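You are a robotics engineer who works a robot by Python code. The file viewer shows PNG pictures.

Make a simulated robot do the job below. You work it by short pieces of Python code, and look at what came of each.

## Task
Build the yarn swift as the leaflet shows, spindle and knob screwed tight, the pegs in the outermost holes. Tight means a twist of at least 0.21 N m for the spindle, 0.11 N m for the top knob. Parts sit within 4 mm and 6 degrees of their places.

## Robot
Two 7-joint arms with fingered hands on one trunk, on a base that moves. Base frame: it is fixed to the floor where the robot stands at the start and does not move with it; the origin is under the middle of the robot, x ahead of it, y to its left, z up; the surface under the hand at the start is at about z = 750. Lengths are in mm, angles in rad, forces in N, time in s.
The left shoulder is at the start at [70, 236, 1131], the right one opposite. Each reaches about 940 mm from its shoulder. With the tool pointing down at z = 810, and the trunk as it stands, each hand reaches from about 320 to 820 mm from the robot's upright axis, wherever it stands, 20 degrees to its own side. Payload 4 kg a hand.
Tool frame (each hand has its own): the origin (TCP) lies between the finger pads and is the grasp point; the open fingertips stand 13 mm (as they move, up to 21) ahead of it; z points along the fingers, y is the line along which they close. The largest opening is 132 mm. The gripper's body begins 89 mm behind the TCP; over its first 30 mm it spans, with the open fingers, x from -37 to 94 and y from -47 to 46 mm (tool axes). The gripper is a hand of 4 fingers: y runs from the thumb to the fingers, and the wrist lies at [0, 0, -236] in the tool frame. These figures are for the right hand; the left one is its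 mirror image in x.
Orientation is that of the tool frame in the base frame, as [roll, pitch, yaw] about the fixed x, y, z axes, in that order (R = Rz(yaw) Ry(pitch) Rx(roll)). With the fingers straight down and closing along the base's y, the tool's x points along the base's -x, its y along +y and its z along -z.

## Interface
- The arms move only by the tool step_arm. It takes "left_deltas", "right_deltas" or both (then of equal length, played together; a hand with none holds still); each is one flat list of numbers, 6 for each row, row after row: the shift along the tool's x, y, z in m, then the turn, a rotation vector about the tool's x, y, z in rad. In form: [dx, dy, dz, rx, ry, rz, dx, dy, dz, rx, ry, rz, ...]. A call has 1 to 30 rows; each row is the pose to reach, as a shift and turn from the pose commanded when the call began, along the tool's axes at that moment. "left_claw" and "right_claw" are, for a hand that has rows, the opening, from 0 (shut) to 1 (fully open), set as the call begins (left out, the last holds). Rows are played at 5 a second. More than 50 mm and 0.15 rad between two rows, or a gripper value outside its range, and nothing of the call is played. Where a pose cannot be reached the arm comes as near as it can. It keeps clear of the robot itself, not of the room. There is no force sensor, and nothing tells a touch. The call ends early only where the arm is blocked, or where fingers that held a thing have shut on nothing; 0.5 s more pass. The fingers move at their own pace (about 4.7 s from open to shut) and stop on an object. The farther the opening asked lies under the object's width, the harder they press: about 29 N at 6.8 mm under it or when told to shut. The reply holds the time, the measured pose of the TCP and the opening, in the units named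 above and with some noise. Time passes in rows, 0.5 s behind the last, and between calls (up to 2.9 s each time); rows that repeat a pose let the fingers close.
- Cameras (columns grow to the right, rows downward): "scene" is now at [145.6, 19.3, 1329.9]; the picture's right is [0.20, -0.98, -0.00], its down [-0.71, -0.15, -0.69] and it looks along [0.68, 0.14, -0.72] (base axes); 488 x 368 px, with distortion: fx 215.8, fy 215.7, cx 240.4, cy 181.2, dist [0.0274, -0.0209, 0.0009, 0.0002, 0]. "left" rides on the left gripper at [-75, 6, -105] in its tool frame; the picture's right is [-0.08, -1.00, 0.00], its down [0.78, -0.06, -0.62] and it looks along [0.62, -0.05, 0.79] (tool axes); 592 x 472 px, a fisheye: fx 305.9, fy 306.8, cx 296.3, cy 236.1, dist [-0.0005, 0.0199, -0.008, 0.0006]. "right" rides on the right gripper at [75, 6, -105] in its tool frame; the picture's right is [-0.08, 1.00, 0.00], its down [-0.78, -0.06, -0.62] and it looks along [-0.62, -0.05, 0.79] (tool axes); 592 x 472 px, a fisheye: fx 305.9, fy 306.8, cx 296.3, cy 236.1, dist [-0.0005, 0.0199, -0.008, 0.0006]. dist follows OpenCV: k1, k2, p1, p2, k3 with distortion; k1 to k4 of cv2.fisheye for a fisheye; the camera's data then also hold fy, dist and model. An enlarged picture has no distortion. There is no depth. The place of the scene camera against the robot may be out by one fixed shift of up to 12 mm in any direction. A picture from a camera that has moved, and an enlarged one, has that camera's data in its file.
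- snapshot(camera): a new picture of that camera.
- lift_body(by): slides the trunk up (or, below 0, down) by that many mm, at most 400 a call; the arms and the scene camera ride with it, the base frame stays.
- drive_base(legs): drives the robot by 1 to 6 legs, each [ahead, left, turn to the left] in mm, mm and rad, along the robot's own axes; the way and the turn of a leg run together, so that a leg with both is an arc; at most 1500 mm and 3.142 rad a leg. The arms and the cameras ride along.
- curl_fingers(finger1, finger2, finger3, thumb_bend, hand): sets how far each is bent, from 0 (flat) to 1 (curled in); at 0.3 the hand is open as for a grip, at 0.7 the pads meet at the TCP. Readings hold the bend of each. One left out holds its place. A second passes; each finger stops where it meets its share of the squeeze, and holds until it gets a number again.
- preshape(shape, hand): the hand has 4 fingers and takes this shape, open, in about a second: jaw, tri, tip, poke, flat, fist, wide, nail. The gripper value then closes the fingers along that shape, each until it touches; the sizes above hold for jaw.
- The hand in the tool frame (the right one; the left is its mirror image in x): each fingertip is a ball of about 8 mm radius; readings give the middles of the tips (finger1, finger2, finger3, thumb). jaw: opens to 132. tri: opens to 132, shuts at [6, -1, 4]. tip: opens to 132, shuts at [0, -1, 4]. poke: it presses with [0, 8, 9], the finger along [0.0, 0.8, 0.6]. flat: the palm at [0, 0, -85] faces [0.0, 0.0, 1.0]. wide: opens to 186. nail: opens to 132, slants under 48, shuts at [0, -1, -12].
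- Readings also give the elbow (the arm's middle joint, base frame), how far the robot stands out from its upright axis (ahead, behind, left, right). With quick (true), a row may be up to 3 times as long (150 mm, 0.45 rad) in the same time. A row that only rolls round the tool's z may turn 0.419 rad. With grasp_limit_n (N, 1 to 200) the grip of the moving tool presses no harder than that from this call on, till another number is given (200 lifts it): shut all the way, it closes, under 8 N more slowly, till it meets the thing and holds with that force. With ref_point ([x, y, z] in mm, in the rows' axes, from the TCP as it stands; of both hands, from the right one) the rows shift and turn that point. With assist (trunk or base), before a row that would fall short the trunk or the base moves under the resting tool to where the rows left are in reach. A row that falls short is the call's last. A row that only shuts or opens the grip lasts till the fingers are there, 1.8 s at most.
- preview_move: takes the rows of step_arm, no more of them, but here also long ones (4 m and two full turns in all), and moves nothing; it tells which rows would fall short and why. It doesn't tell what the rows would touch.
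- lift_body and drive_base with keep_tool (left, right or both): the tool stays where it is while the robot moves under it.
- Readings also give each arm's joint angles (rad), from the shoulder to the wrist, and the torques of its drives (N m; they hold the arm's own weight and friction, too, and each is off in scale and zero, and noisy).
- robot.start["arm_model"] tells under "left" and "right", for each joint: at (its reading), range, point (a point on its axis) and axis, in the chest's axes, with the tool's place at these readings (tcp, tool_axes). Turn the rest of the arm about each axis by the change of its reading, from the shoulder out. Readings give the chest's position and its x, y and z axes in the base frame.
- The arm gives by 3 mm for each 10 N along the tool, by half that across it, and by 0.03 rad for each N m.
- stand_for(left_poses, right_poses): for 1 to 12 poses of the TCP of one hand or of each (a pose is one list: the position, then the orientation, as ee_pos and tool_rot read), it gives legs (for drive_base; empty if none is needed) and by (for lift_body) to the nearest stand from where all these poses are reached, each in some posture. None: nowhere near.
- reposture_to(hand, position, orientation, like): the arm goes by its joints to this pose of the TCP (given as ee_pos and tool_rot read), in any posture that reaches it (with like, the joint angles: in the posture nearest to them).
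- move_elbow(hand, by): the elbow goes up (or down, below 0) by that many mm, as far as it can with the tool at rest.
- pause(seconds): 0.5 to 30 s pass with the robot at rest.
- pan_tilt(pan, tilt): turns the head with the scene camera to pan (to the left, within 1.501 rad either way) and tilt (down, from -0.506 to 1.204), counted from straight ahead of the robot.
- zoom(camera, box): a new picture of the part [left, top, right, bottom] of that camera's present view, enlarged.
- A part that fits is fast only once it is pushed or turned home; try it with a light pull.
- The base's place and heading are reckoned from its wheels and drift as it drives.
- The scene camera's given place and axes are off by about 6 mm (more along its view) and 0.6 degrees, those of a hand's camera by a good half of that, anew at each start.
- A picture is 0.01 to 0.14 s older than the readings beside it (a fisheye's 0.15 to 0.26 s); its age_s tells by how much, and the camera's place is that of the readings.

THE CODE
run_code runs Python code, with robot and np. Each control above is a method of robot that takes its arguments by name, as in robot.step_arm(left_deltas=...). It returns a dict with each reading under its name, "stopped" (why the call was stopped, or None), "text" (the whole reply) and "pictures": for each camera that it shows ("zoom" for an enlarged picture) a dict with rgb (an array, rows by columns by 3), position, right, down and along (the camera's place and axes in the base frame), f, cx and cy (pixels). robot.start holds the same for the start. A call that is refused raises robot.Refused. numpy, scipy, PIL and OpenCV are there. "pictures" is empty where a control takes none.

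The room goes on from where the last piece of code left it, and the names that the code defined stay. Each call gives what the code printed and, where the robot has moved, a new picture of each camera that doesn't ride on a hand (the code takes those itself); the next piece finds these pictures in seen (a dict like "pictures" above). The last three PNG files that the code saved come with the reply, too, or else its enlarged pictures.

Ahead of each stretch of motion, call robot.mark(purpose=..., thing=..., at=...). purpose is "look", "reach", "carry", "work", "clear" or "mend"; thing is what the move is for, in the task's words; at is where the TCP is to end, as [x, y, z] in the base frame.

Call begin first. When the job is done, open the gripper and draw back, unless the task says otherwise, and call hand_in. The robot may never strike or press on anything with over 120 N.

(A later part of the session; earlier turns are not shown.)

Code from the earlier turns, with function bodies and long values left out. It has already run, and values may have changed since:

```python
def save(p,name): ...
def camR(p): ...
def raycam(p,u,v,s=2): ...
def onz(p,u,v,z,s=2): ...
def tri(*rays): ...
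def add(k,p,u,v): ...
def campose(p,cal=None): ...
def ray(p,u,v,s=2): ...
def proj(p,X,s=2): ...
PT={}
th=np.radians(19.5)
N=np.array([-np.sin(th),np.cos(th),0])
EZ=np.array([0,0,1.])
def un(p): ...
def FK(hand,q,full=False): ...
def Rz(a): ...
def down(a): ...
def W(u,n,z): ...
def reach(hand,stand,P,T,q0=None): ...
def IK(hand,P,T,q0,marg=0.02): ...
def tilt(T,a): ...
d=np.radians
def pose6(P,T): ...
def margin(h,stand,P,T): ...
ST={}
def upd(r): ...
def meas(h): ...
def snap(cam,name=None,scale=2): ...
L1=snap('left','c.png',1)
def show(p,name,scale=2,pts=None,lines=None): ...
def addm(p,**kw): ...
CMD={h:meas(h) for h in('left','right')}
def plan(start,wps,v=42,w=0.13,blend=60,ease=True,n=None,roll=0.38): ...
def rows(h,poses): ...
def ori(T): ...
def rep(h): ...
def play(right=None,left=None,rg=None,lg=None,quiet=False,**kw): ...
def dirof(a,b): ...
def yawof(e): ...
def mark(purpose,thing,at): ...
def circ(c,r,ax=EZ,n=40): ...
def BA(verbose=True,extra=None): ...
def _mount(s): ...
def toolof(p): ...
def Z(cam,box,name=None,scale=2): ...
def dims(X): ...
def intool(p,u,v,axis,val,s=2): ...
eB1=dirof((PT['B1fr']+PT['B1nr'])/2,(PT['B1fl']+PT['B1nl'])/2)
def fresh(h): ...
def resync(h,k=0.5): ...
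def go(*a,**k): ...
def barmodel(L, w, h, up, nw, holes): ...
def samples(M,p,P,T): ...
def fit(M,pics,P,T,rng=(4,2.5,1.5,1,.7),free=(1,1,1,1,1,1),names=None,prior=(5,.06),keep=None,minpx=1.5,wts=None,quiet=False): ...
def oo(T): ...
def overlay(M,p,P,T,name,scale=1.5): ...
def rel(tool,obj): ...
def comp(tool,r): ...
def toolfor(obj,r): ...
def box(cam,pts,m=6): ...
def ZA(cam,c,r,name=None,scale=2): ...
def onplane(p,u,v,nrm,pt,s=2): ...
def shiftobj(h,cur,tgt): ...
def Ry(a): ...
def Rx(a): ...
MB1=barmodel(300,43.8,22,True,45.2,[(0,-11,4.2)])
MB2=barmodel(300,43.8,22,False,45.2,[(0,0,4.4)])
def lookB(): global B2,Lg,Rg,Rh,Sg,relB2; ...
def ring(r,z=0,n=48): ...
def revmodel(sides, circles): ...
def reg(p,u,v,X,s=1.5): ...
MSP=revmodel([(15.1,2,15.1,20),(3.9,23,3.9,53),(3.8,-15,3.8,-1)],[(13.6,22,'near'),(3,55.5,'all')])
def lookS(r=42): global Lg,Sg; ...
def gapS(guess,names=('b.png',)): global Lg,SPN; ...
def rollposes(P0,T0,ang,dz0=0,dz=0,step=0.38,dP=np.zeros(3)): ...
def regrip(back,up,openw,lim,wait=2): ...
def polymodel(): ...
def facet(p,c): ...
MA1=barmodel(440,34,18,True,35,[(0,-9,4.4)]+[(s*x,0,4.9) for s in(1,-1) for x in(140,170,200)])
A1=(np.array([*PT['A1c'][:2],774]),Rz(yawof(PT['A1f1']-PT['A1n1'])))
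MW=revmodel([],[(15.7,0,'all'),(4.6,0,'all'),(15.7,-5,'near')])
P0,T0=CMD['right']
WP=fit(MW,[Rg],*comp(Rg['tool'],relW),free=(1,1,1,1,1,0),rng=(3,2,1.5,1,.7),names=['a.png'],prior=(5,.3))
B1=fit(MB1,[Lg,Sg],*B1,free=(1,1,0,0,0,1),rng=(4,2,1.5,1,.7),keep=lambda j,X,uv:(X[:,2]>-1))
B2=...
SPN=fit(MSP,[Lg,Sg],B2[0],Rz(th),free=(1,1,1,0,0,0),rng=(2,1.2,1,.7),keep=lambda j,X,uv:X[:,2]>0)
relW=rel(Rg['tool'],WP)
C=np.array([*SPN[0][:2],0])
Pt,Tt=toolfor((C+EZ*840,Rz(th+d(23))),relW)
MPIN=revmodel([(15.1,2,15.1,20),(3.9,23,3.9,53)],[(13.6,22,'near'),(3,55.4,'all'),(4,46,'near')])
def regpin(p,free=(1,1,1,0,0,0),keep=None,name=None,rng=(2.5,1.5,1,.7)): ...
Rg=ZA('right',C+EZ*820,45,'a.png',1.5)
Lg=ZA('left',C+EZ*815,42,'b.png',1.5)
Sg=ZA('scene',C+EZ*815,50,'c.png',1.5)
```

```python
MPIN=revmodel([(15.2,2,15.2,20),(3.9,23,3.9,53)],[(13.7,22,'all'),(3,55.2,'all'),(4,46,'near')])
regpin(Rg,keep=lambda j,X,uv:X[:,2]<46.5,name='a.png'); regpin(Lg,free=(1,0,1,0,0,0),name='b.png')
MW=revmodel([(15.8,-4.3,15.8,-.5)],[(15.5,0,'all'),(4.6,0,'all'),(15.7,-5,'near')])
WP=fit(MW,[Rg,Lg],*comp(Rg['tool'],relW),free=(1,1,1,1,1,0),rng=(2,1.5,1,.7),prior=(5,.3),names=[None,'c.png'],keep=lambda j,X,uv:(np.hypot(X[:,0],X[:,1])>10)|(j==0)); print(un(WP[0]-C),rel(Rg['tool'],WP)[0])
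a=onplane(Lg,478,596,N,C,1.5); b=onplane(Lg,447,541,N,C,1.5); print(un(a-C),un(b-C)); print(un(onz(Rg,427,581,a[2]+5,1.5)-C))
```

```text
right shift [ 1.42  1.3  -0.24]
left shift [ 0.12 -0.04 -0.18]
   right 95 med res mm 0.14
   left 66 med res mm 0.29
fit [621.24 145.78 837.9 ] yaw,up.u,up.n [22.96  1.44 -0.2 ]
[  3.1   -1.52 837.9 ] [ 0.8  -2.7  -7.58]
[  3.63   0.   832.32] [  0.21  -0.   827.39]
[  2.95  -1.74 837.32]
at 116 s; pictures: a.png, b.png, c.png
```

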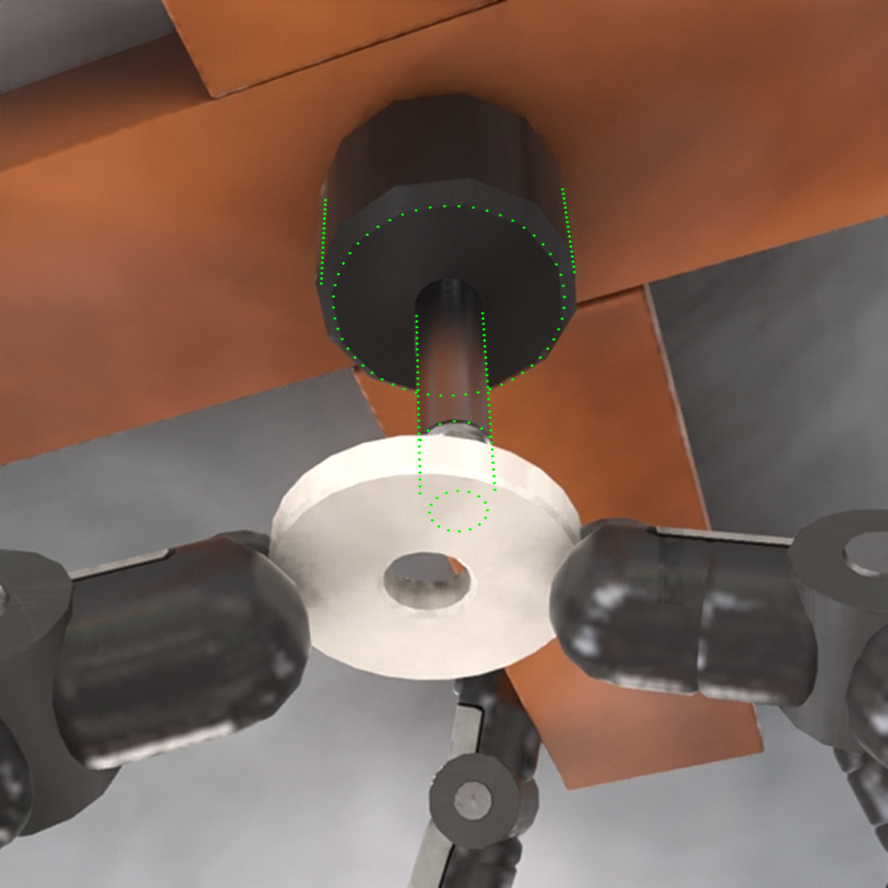

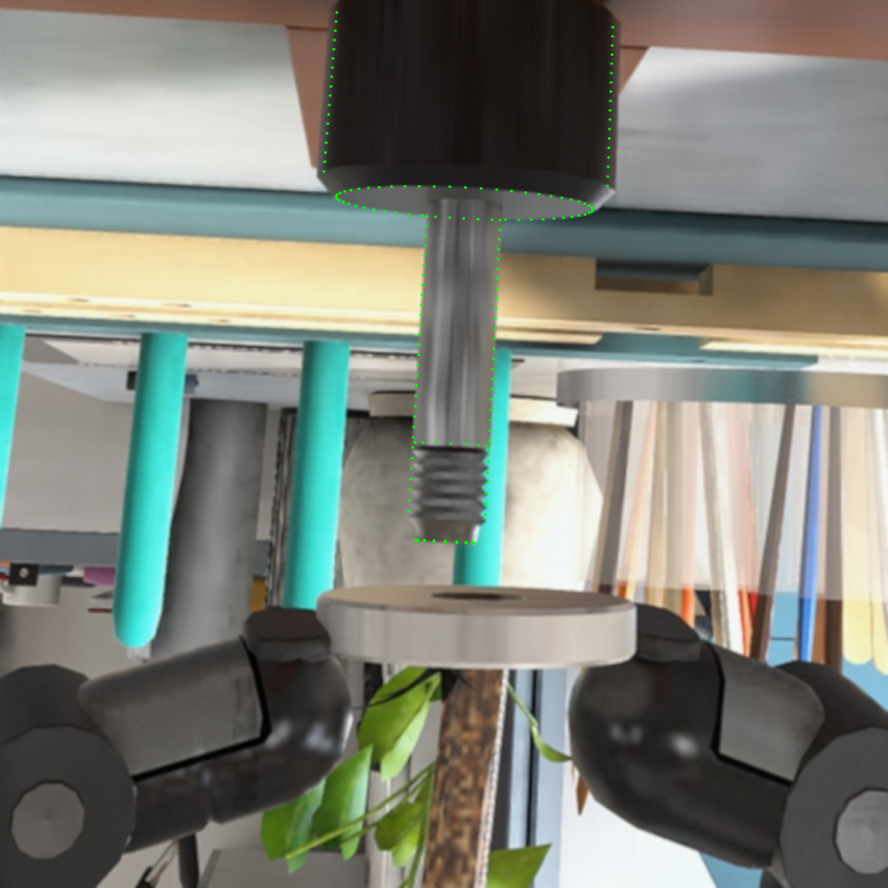

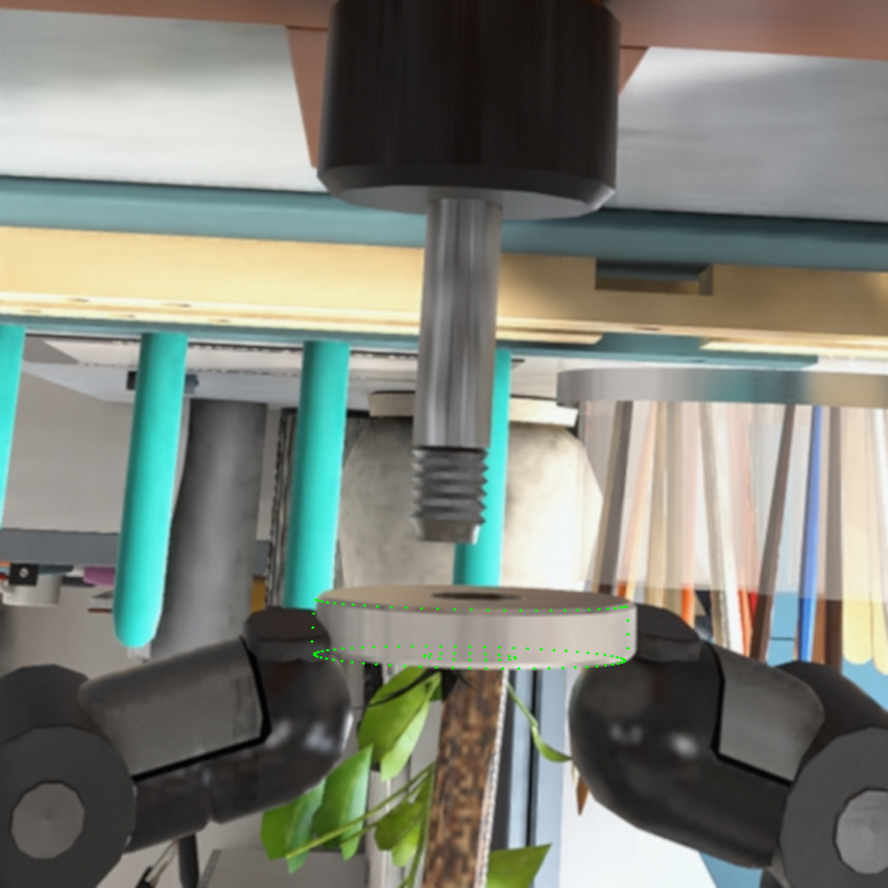

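```python
MW=revmodel([(16,-4.3,16,-.6)],[(15.6,0,'all'),(4.6,0,'all'),(15.8,-5,'near')])
relW=rel(Rg['tool'],WP)
cur=(C+W(3.35,-1.4,837.8),WP[1]); TW=Rz(th+d(23))
r=play(right=[shiftobj('right',cur,(C+W(a,b,z),TW)) for a,b,z in((1.5,-.6,836.5),(0,0,834.8),(0,0,833.6))])
def lookW():
    global Rg,Lg,WP,relW
    Rg=ZA('right',C+EZ*818,40); Lg=ZA('left',C+EZ*812,36)
    zz=comp(Rg['tool'],relW)[0][2]-772.2
    regpin(Rg,keep=lambda j,X,uv:X[:,2]<zz-18); regpin(Lg,free=(1,0,1,0,0,0))
    WP=fit(MW,[Rg,Lg],*comp(Rg['tool'],relW),free=(1,1,1,1,1,0),rng=(2,1.5,1,.7),prior=(5,.3),names=['a.png','b.png'],keep=lambda j,X,uv:(np.hypot(X[:,0],X[:,1])>10)|(j==0)); print(un(WP[0]-C),rel(Rg['tool'],WP)[0])
lookW()
```

```text
right t 117.3 un [614.44 147.98 829.7 ] ori [74.76  4.49 13.83] err [ 1.8  -0.82 -0.41] mrad [ 2.3   0.42 -3.83] gap 21.0
   q [1.707, 0.356, -1.766, 1.618, -1.168, 0.052, 0.246] tq [17.41, 0.51, 4.89, -1.07, 0.42, 0.03, 0.06] tips [[23.3, 89.6, -3.8], [-0.3, 17.5, -10.0], [-22.9, 90.7, -3.5], [0.3, -22.7, -11.9]]
right shift [ 0.03 -0.04 -0.8 ]
left shift [ 0.08 -0.03 -0.17]
   right 100 med res mm 0.21
   left 91 med res mm 0.23
fit [615.05 145.98 835.82] yaw,up.u,up.n [22.9  -1.05  1.57]
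[ -3.09  -1.31 835.82] [ 0.96 -2.45 -7.85]
at 117 s; pictures: scene, a.png, b.png
```

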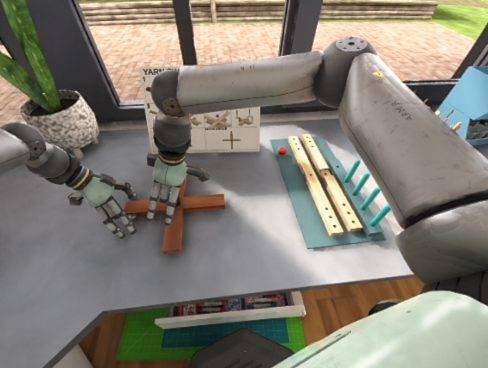

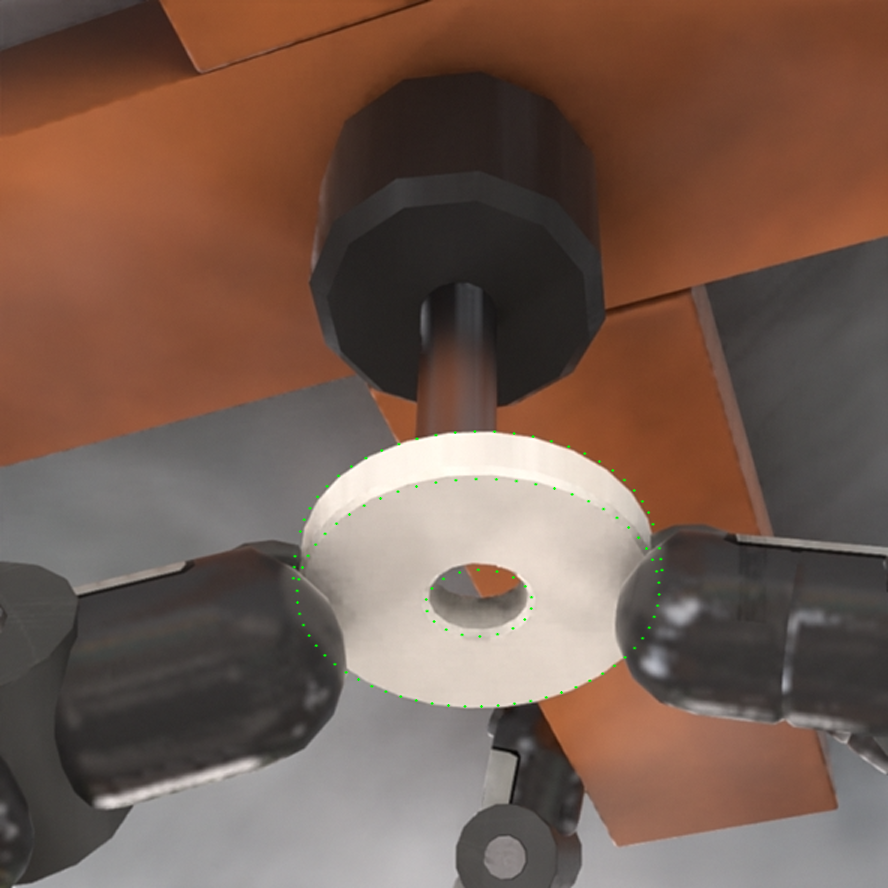

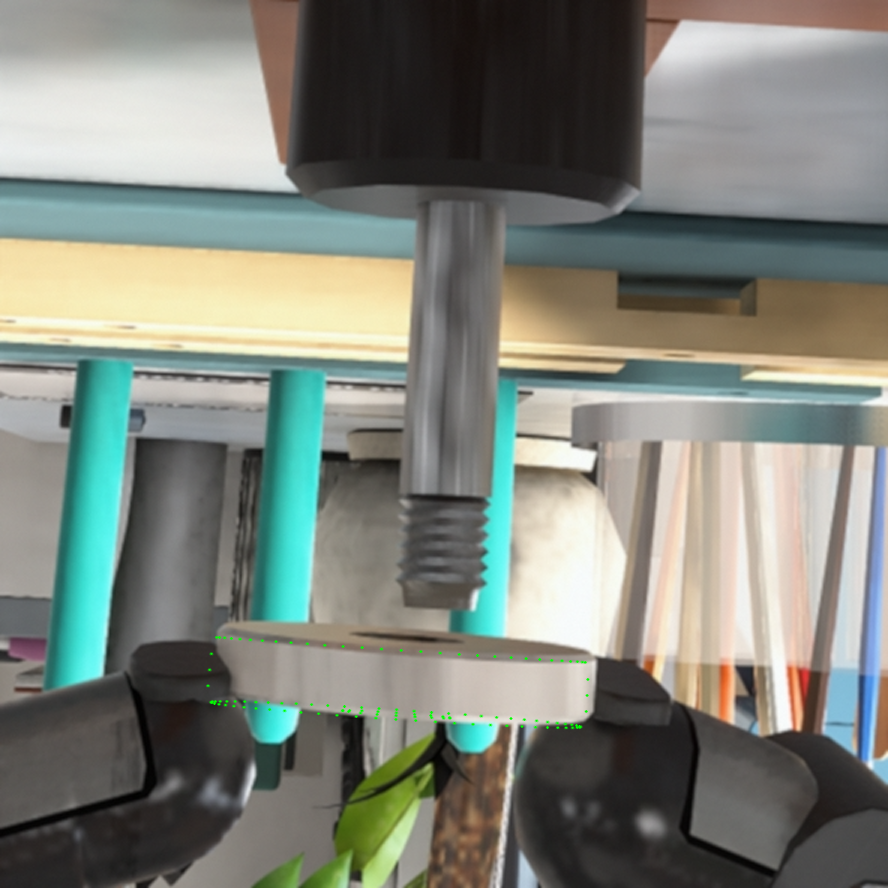

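```python
relW=rel(Rg['tool'],(C+W(-2.8,-.5,834.9),WP[1]))
P0,T0=CMD['right']
r=play(right=[(P0+W(1.4,.2,-.5),T0),(P0+W(2.4,.4,-1.2),T0)])
lookW()
```

```text
right t 117.9 un [615.14 149.65 828.9 ] ori [74.76  4.49 13.83] err [ 0.1   0.44 -0.01] mrad [ 2.3   0.42 -3.83] gap 21.0
   q [1.707, 0.351, -1.766, 1.606, -1.166, 0.054, 0.241] tq [16.86, -1.01, 5.55, -2.09, 0.33, 0.13, -0.02] tips [[23.3, 89.6, -3.8], [-0.3, 17.5, -10.0], [-22.9, 90.7, -3.5], [0.3, -22.7, -11.9]]
right shift [-1.16 -0.68 -0.18]
left shift [-0.01  0.   -0.09]
   right 102 med res mm 0.19
   left 91 med res mm 0.25
fit [615.37 146.13 835.19] yaw,up.u,up.n [22.85 -2.32  1.78]
[ -2.78  -1.17 835.19] [ 0.7  -2.   -7.48]
at 118 s; pictures: scene, a.png, b.png
```

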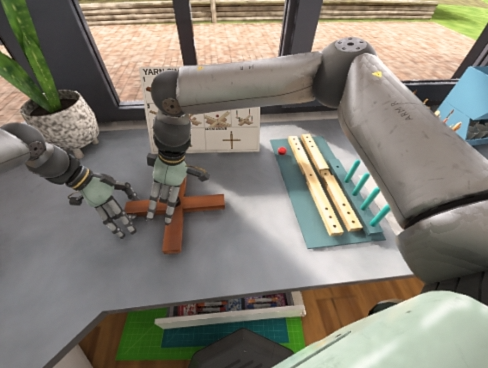

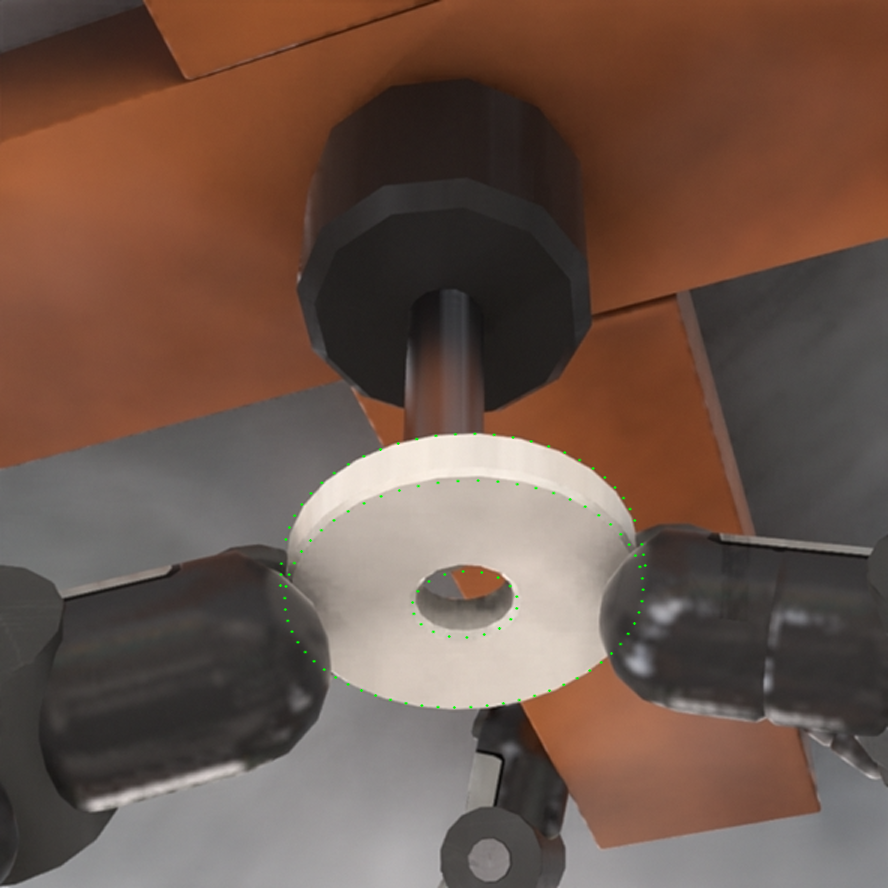

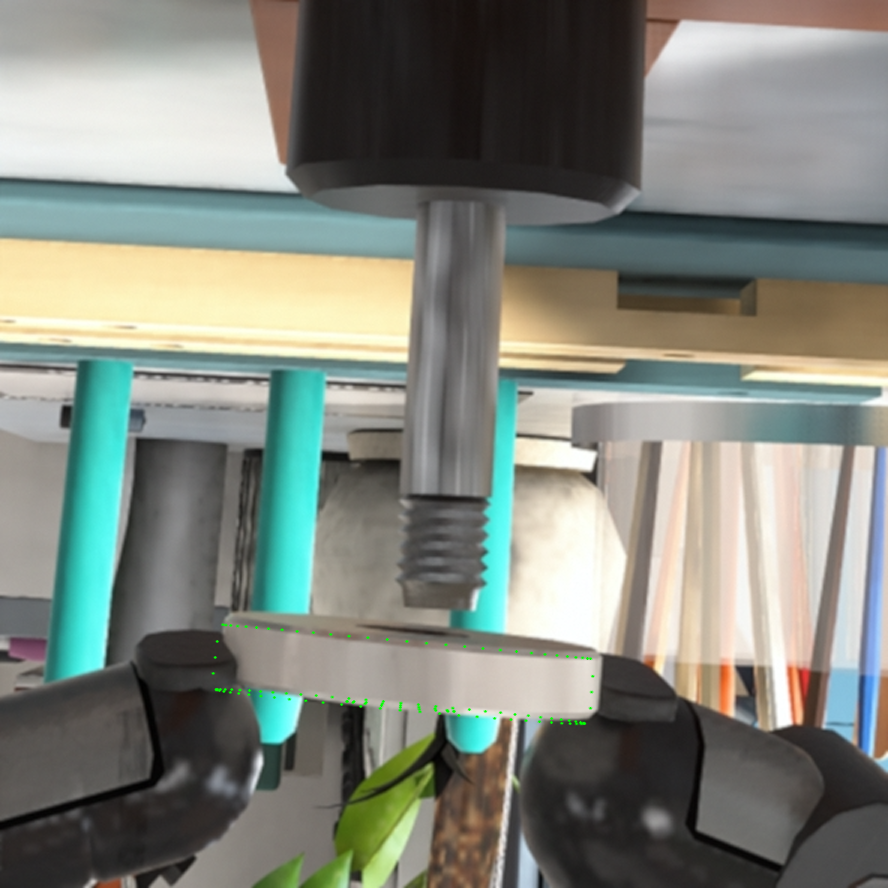

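```python
P0,T0=CMD['right']
r=play(right=[(P0+W(1.2,.2,-.4),T0),(P0+W(2.0,.3,-0.9),T0)])
lookW()
```

```text
right t 118.6 un [616.94 149.64 827.8 ] ori [74.76  4.49 13.83] err [-0.1   0.14 -0.21] mrad [ 2.3   0.42 -3.83] gap 21.0
   q [1.705, 0.349, -1.768, 1.599, -1.164, 0.056, 0.236] tq [17.51, -0.14, 5.26, -2.17, 0.36, 0.02, 0.08] tips [[23.3, 89.6, -3.8], [-0.3, 17.5, -10.0], [-22.9, 90.7, -3.5], [0.3, -22.7, -11.9]]
right shift [-0.02  0.78 -0.35]
left shift [-0.01  0.   -0.18]
   right 103 med res mm 0.18
   left 94 med res mm 0.30
fit [617.09 147.71 834.42] yaw,up.u,up.n [22.91 -2.23  1.7 ]
[ -1.06   0.41 834.42] [ 0.61 -1.98 -7.31]
at 119 s; pictures: scene, a.png, b.png
```

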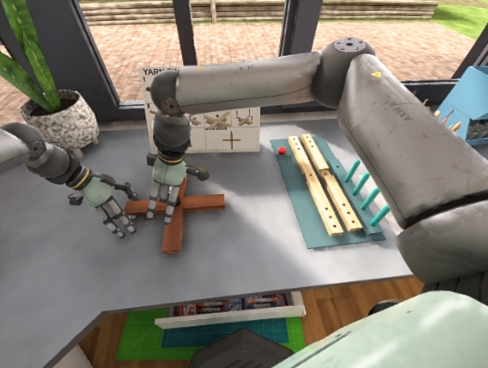

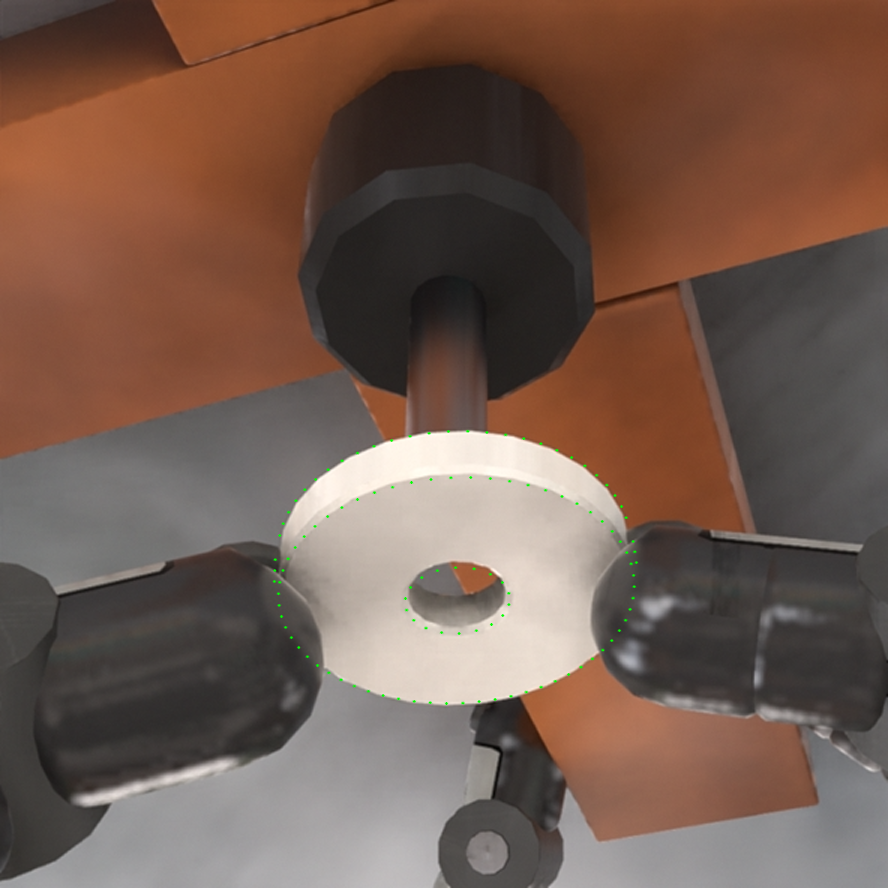

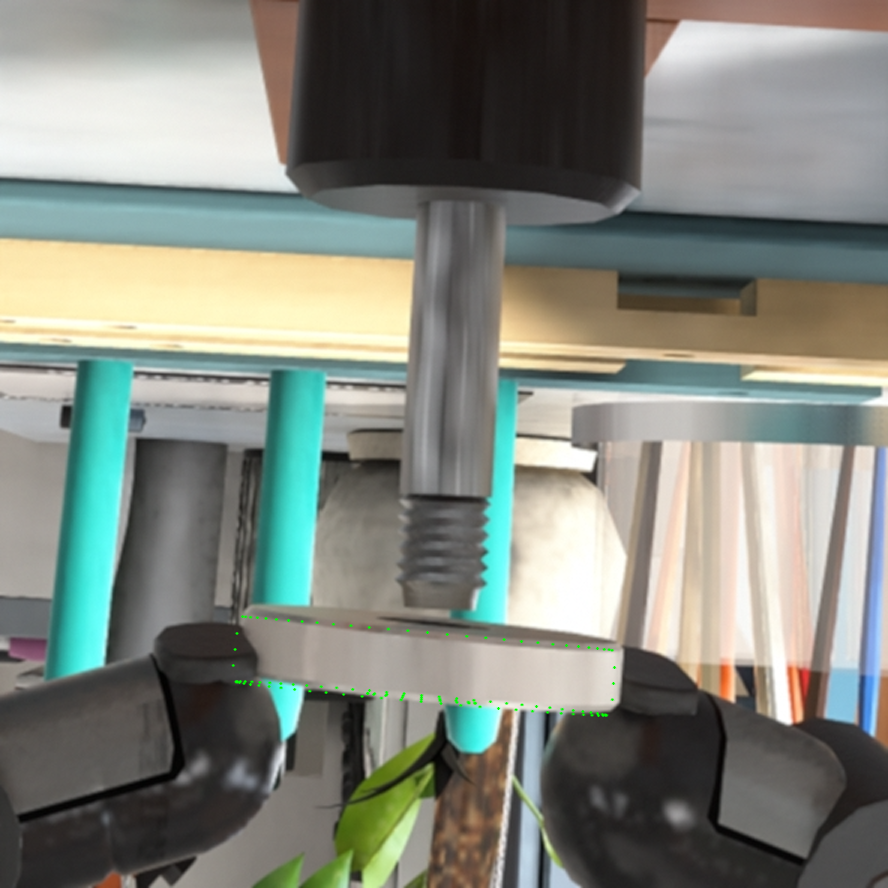

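```python
a=onplane(Lg,434,621,N,C,1.5); print(un(a-C))
print(un(onz(Rg,455,431,a[2]+.3,1.5)-C),un(onz(Rg,452,704,a[2]+4.7,1.5)-C),un(onz(Rg,455,474,a[2]+5.3,1.5)-C))
P0,T0=CMD['right']
r=play(right=[(P0+W(.3,-.7,-1),T0),(P0+W(.3,-.9,-3),T0),(P0+W(.3,-.9,-6),T0)])
lookW()
```

```text
[ -0.32   0.   828.47]
[ -6.16 -13.7  828.77] [  5.48  16.39 833.17] [ -6.21 -13.74 833.77]
right t 119.7 un [617.33 148.66 822.6 ] ori [74.76  4.49 13.83] err [-0.    0.05  0.59] mrad [ 2.3   0.42 -3.83] gap 21.0
   q [1.696, 0.353, -1.772, 1.602, -1.159, 0.049, 0.234] tq [17.4, 0.17, 5.23, -1.67, 0.35, -0.02, 0.14] tips [[23.3, 89.6, -3.8], [-0.3, 17.5, -10.0], [-22.9, 90.7, -3.5], [0.3, -22.7, -11.9]]
right shift [-0.66  1.03 -0.61]
left shift [-0.01  0.   -0.13]
   right 102 med res mm 0.11
   left 92 med res mm 0.30
fit [618.23 147.34 828.91] yaw,up.u,up.n [22.84 -2.55  0.73]
[  0.09   0.05 828.91] [-0.05 -2.07 -6.29]
at 120 s; pictures: scene, a.png, b.png
```

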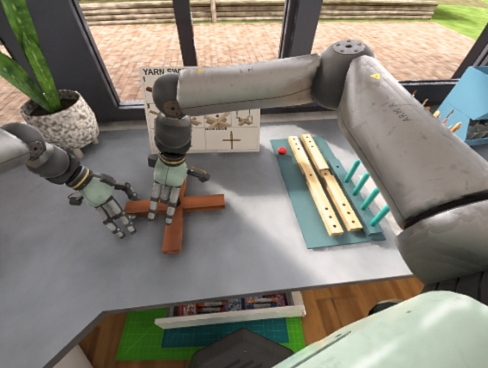

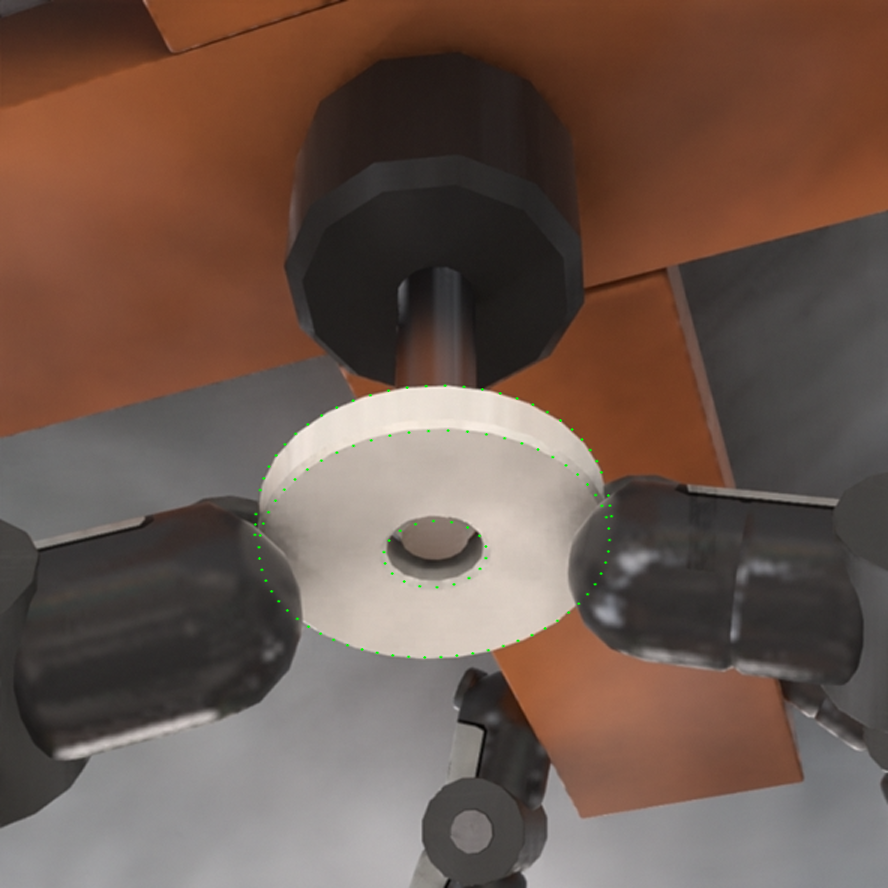

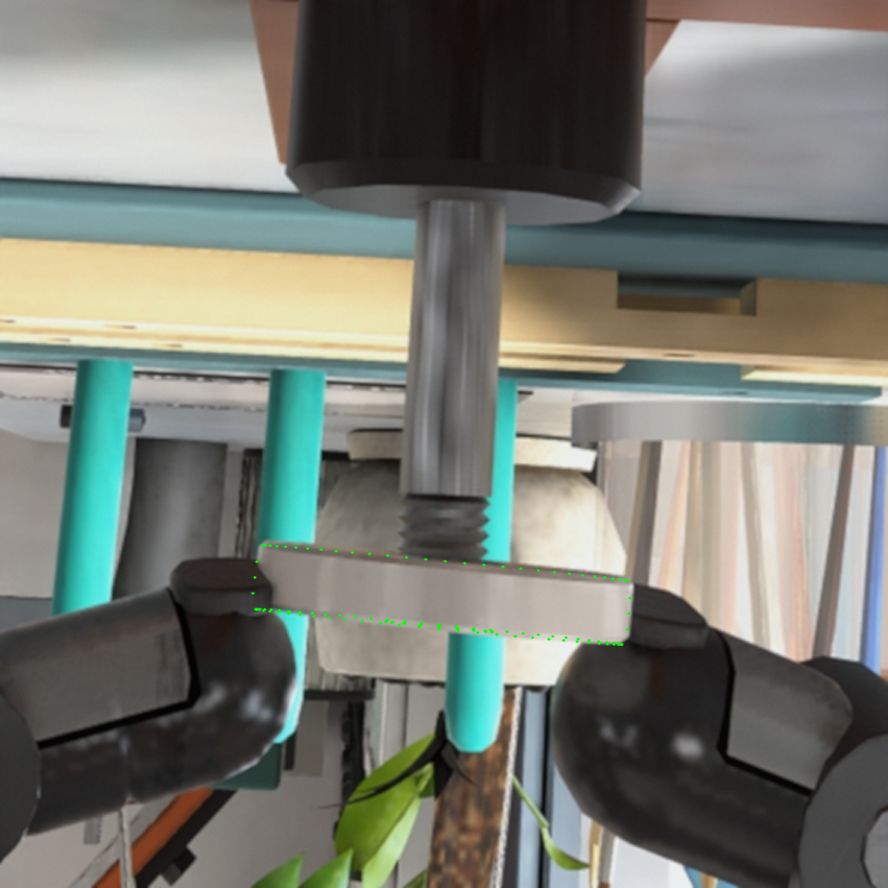

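```python
cur=(C+EZ*828.9,WP[1]); P0,T0=CMD['right']
r=go(right=[shiftobj('right',cur,(C+EZ*798,Rz(th+d(22.84))))],v=8)
Rg=ZA('right',C+EZ*805,40,'a.png',1); Lg=ZA('left',C+EZ*805,36,'b.png',1.5)
print(un(onz(L1,75,45,750,1)))
```

```text
right t 121.3 un [617.41 149.48 793.7 ] ori [74.83  2.22 14.6 ] err [0.38 0.79 2.53] mrad [ 2.68 -3.35 -3.41] gap 22.4
   q [1.639, 0.351, -1.787, 1.553, -1.115, 0.054, 0.188] tq [16.57, -0.44, 4.36, -1.35, 0.16, -0.1, 0.0] tips [[23.3, 89.6, -3.8], [-0.3, 17.7, -10.6], [-22.9, 90.7, -3.5], [0.3, -22.7, -11.9]]
[437.7 617.8 750. ]
at 121 s; pictures: scene, a.png, b.png
```

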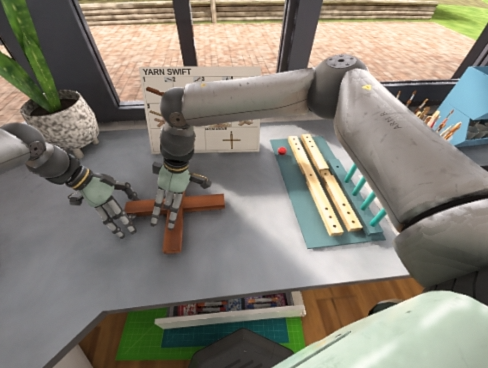

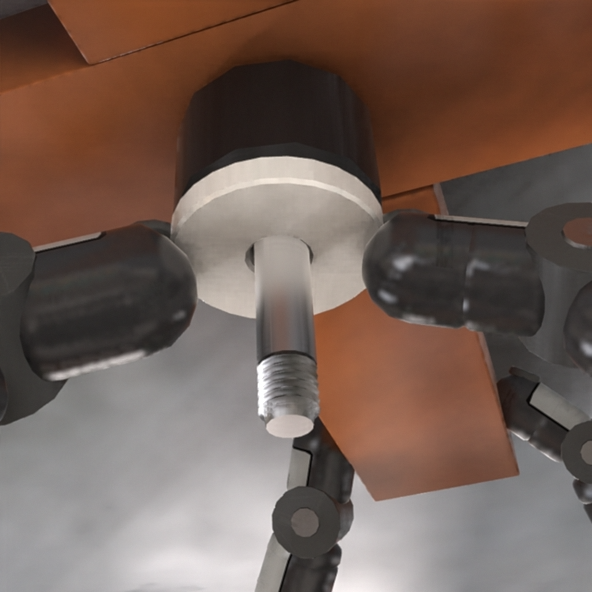

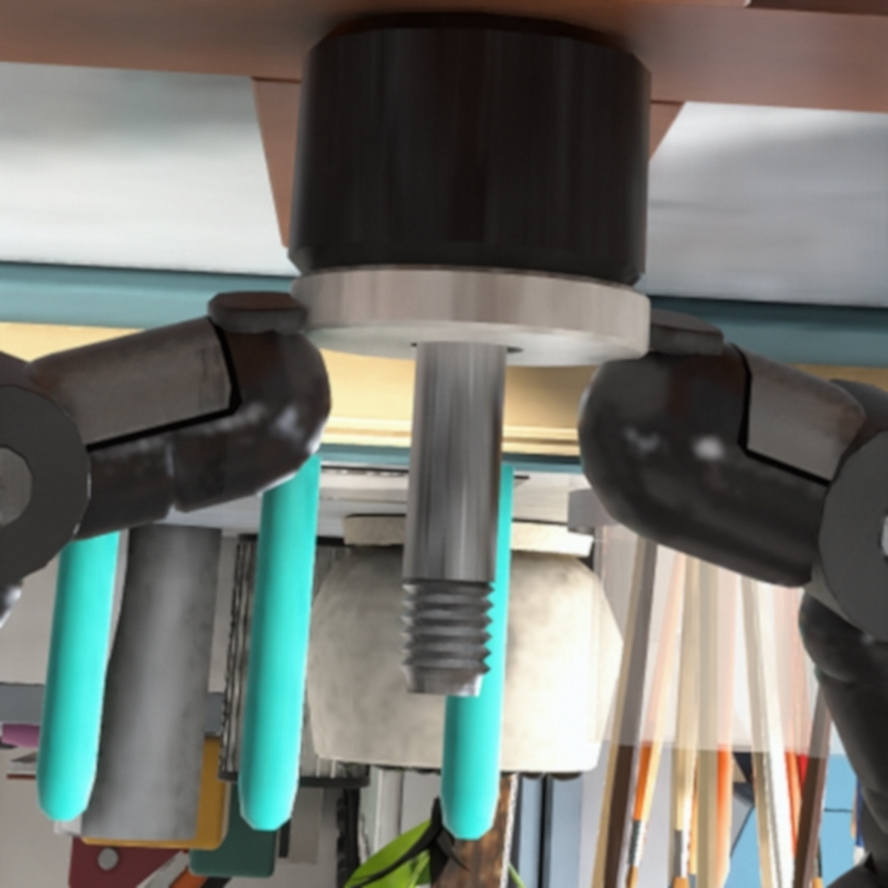

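```python
KN=PT['knobtop'].copy(); KN[2]=0
Lk=ZA('left',KN+EZ*768,30,'c.png',1.5)
P0,T0=CMD['right']; PL,TL0=CMD['left']
mark('clear','washer',P0+W(0,-25,80))
r=play(right=[(P0+EZ*1,T0),(P0+EZ*2,T0),(P0+EZ*3,T0),(P0+EZ*4,T0)]+plan((P0+EZ*4,T0),[(P0+EZ*65,T0),(P0+W(5,-25,85),down(th+d(55)))],v=30,blend=15),
       left=[(PL,TL0),(PL,TL0),(PL+EZ*1,TL0)]+plan((PL+EZ*1,TL0),[(PL+EZ*30+eB1*25,TL0),(PL+EZ*32+eB1*140,TL0)],v=30,blend=25),rg=70,lg=66,grasp_limit_n=200)
print(un(np.array(ST['left_elbow'])))
gA1=A1[0]+A1[1]@np.array([71,-1.2,0]); TA1=down(yawof(A1[1][:,0]))
mark('reach','lower arm',gA1)
upd(robot.preshape(shape='jaw',hand='right'))
r=go(right=[(gA1+W(0,40,115),TA1),(gA1+EZ*60,TA1),(gA1+EZ*20,TA1)],rg=40,n=18)
def lookA(M,A,names=('a.png',),free=(1,1,1,0,0,1),bx=[130,10,420,370],rng=(4,2.5,1.5,1,.7)):
    global Rg
    Rg=Z('right',bx); a=fit(M,[Rg],*A,free=free,names=list(names),rng=rng); r_=rel(Rg['tool'],a); print('tool',un(Rg['tool'][0]),ori(Rg['tool'][1]),'obj in tool',r_[0],'tool in obj',rel(a,Rg['tool'])[0]); return a
a=lookA(MA1,A1); Sg=ZA('scene',C+EZ*790,60,'b.png',1.5)
```

```text
right t 124.2 un [622.96 123.22 877.6 ] ori [55.02  0.06  0.24] err [ 0.93 -0.47  1.43] mrad [ 4.19 -0.99  0.33] gap 70.0
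   q [1.957, 0.152, -2.009, 1.422, -1.243, 0.435, 0.572] tq [17.25, 1.27, 4.15, -4.2, -0.04, 0.09, -0.04] tips [[23.0, 102.9, -12.3], [-0.1, 42.8, 3.6], [-23.1, 101.7, -12.2], [0.0, -43.3, 2.2]]
left t 124.2 un [625.03 411.25 801.4 ] ori [ 88.55  -0.53 -30.02] err [ 0.01 -0.56  0.9 ] mrad [-0.51 -3.96  2.31] gap 66.4
   q [1.721, 0.447, -2.281, 0.845, -0.991, 1.026, -1.293] tq [35.02, -0.51, 5.24, -5.09, 0.34, 0.08, 0.1] tips [[-23.0, 102.2, -12.4], [0.1, 40.5, 6.7], [23.3, 103.2, -12.5], [-0.5, -43.2, 4.0]]
[ 345.17  453.17 1158.4 ]
right t 129.2 un [ 755.41 -369.13  793.8 ] ori [-0.5   0.11 -0.03] err [-0.63  0.04 -0.2 ] mrad [-0.61 -2.   -0.98] gap 40.7
   q [1.873, 0.929, -2.295, 1.103, -1.213, 0.377, 0.459] tq [15.35, -5.76, 3.19, -4.23, -0.05, 0.23, 0.02] tips [[22.5, 27.9, 5.7], [-0.1, 28.1, 5.5], [-23.4, 28.3, 5.2], [0.0, -30.6, 3.1]]
   right 304 med res mm 0.10
fit [ 684.26 -368.62  774.2 ] yaw,up.u,up.n [-0.52  0.    0.  ]
tool [ 755.42 -369.84  793.76] [-0.47 -0.02  0.1 ] obj in tool [71.16  0.61 19.59] tool in obj [71.17 -0.58 19.56]
at 129 s; pictures: scene, c.png, a.png, b.png
```

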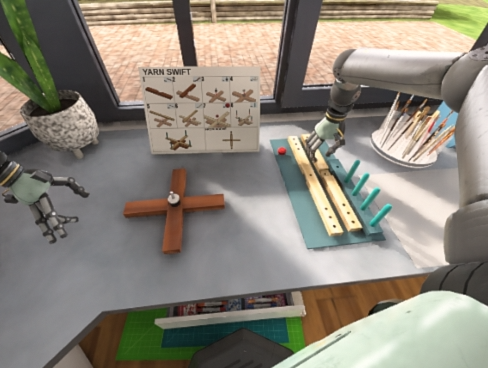

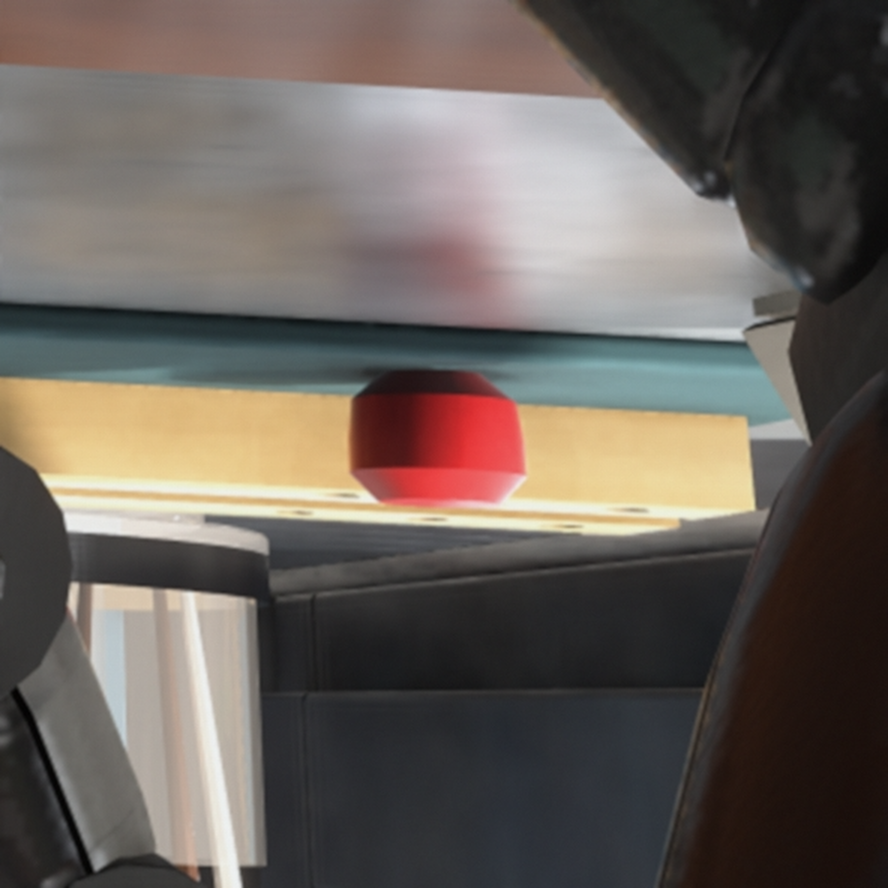

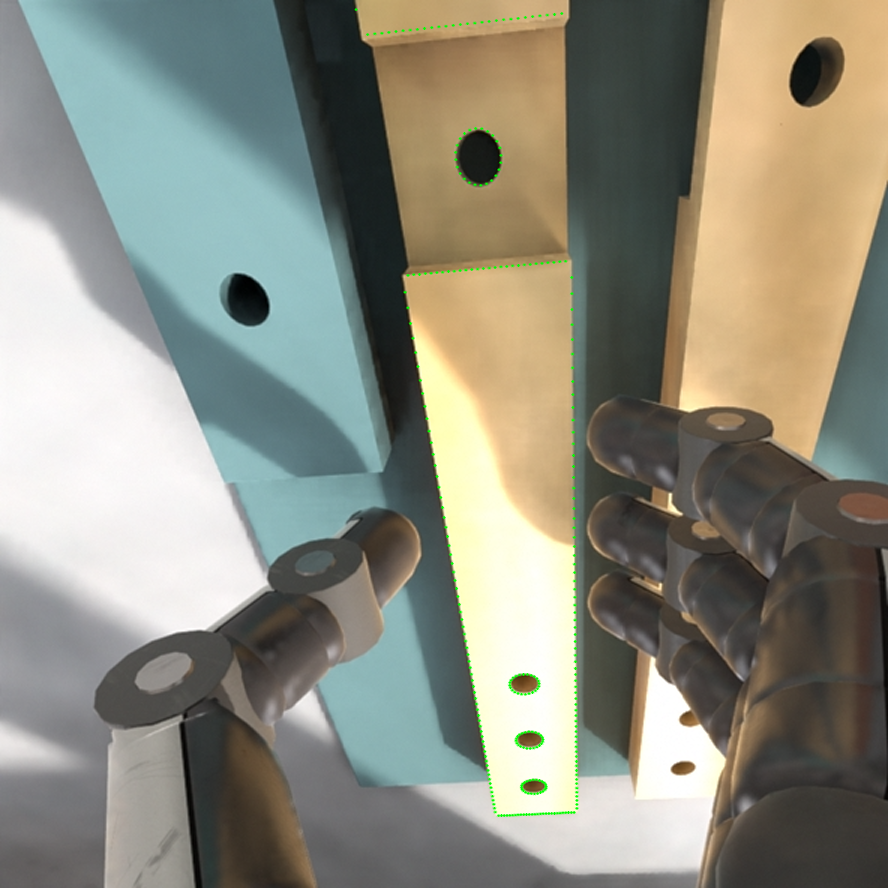

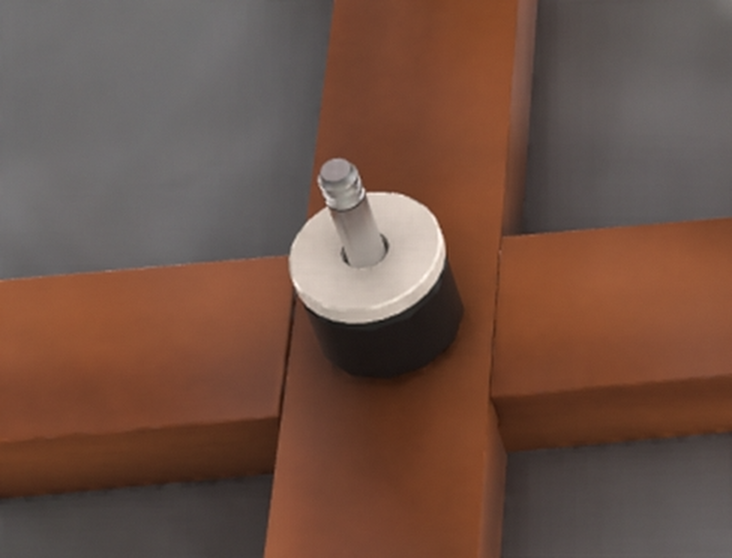

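```python
MA1=barmodel(440,34,18,True,34.6,[(0,-9,4.3)]+[(s*x,0,4.9) for s in(1,-1) for x in(140,170,200)])
MA2=barmodel(440,34,18,False,34.6,[(0,0,4.3)]+[(s*x,0,4.9) for s in(1,-1) for x in(140,170,200)])
ru=un(onz(Rg,383,471,776,1.5)); print(ru); du=max(0,ru[0]+12-un(Rg['tool'][0])[0])
P0,T0=CMD['right']; P1=P0+W(du,-1.3,-21)
r=go(right=[(P1+EZ*13,T0),(P1,T0)],v=10)
a=lookA(MA1,a)
```

```text
[ 742.9  -398.67  776.  ]
right t 130.5 un [ 755.17 -370.11  774.6 ] ori [-0.5   0.17 -0.04] err [-0.86  0.36  1.6 ] mrad [-0.62 -3.   -0.98] gap 40.7
   q [1.796, 0.937, -2.222, 1.077, -1.21, 0.339, 0.44] tq [15.08, -4.75, 3.17, -3.73, -0.15, 0.3, 0.03] tips [[22.5, 27.9, 5.7], [-0.1, 28.1, 5.5], [-23.4, 28.3, 5.2], [0.0, -30.6, 3.1]]
   right 301 med res mm 0.11
fit [ 684.91 -366.59  773.36] yaw,up.u,up.n [-0.42  0.    0.  ]
tool [ 755.38 -369.7   772.99] [-0.44  0.15  0.03] obj in tool [70.5   2.56 -0.55] tool in obj [70.5  -2.59 -0.37]
at 131 s; pictures: scene, a.png
```

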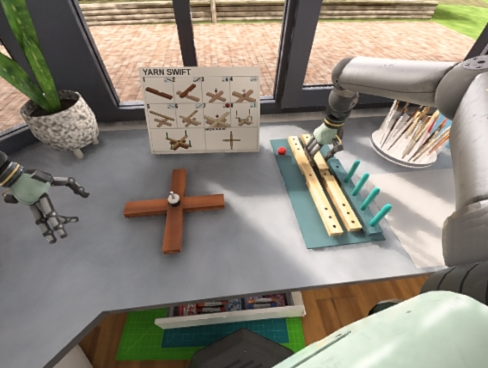

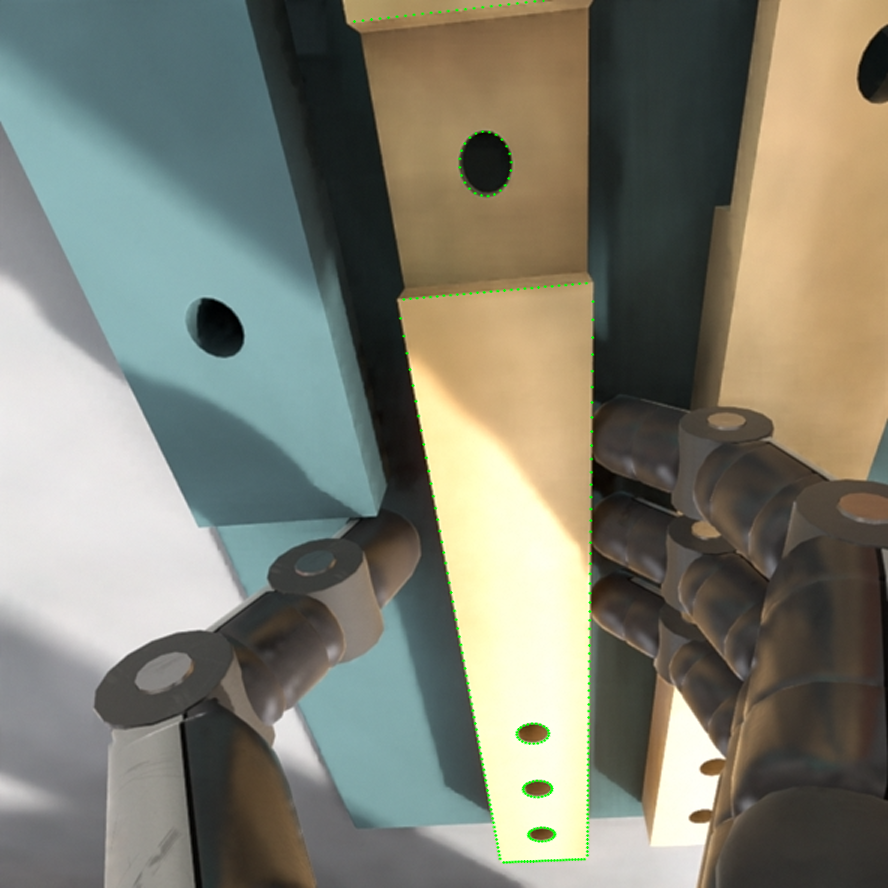

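```python
P0,T0=CMD['right']; P1=P0+W(0,2,-1.5)
r=play(right=[(P1,T0)]*4,rg=0,grasp_limit_n=200)
mark('carry','lower arm',C+N*71+EZ*815)
r=go(right=[(P1+EZ*32,tilt(T0,d(2))),(P1+EZ*52+N*20,tilt(T0,d(3)))],v=20)
Rg=Z('right',[130,10,420,370]); P,T=Rg['tool']; c=P+T@np.array([70.5,-1,1]); Sg=ZA('scene',c,190); Lg=ZA('left',c,230)
A1=fit(MA1,[Rg],c,Rz(th),rng=(5,3,2,1.5,1,.7))
A1=fit(MA1,[Rg,Sg,Lg],*A1,names=['a.png','b.png','c.png'],rng=(3,2,1.5,1,.7)); relA=rel(Rg['tool'],A1); print(relA)
```

```text
right t 131.8 un [ 755.3  -368.25  773.4 ] ori [-0.5   0.12  0.09] err [-0.74  0.23  1.9 ] mrad [ 1.58 -2.01 -0.97] gap 29.4
   q [1.792, 0.937, -2.22, 1.08, -1.208, 0.337, 0.445] tq [15.92, -3.82, 3.92, -3.18, -0.08, 0.14, 0.08] tips [[23.1, 22.3, 4.2], [0.8, 22.0, 5.0], [-21.9, 21.9, 5.1], [0.1, -24.3, 3.8]]
right t 133.4 un [ 756.8  -348.73  823.4 ] ori [-0.51 -2.86  0.12] err [ 0.77 -0.26 -0.1 ] mrad [ 1.57 -2.37 -1.06] gap 29.5
   q [1.864, 0.859, -2.218, 1.009, -1.358, 0.41, 0.401] tq [16.89, -5.64, 3.35, -4.23, -0.27, 0.32, 0.06] tips [[23.1, 22.3, 4.2], [0.8, 22.0, 5.0], [-22.9, 21.3, 5.0], [0.1, -24.3, 3.8]]
   right 287 med res mm 0.10
fit [ 685.48 -347.93  828.15] yaw,up.u,up.n [-0.83  1.55  1.41]
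   right 267 med res mm 0.19
   scene 539 med res mm 0.32
   left 269 med res mm 0.42
fit [ 685.9  -347.57  829.08] yaw,up.u,up.n [-1.01  1.79 -0.03]
(array([70.2 ,  0.06, -1.59]), array([[-1.  , -0.01,  0.02],
       [-0.01,  1.  ,  0.  ],
       [-0.02,  0.  , -1.  ]]))
at 133 s; pictures: scene, a.png, b.png, c.png
```

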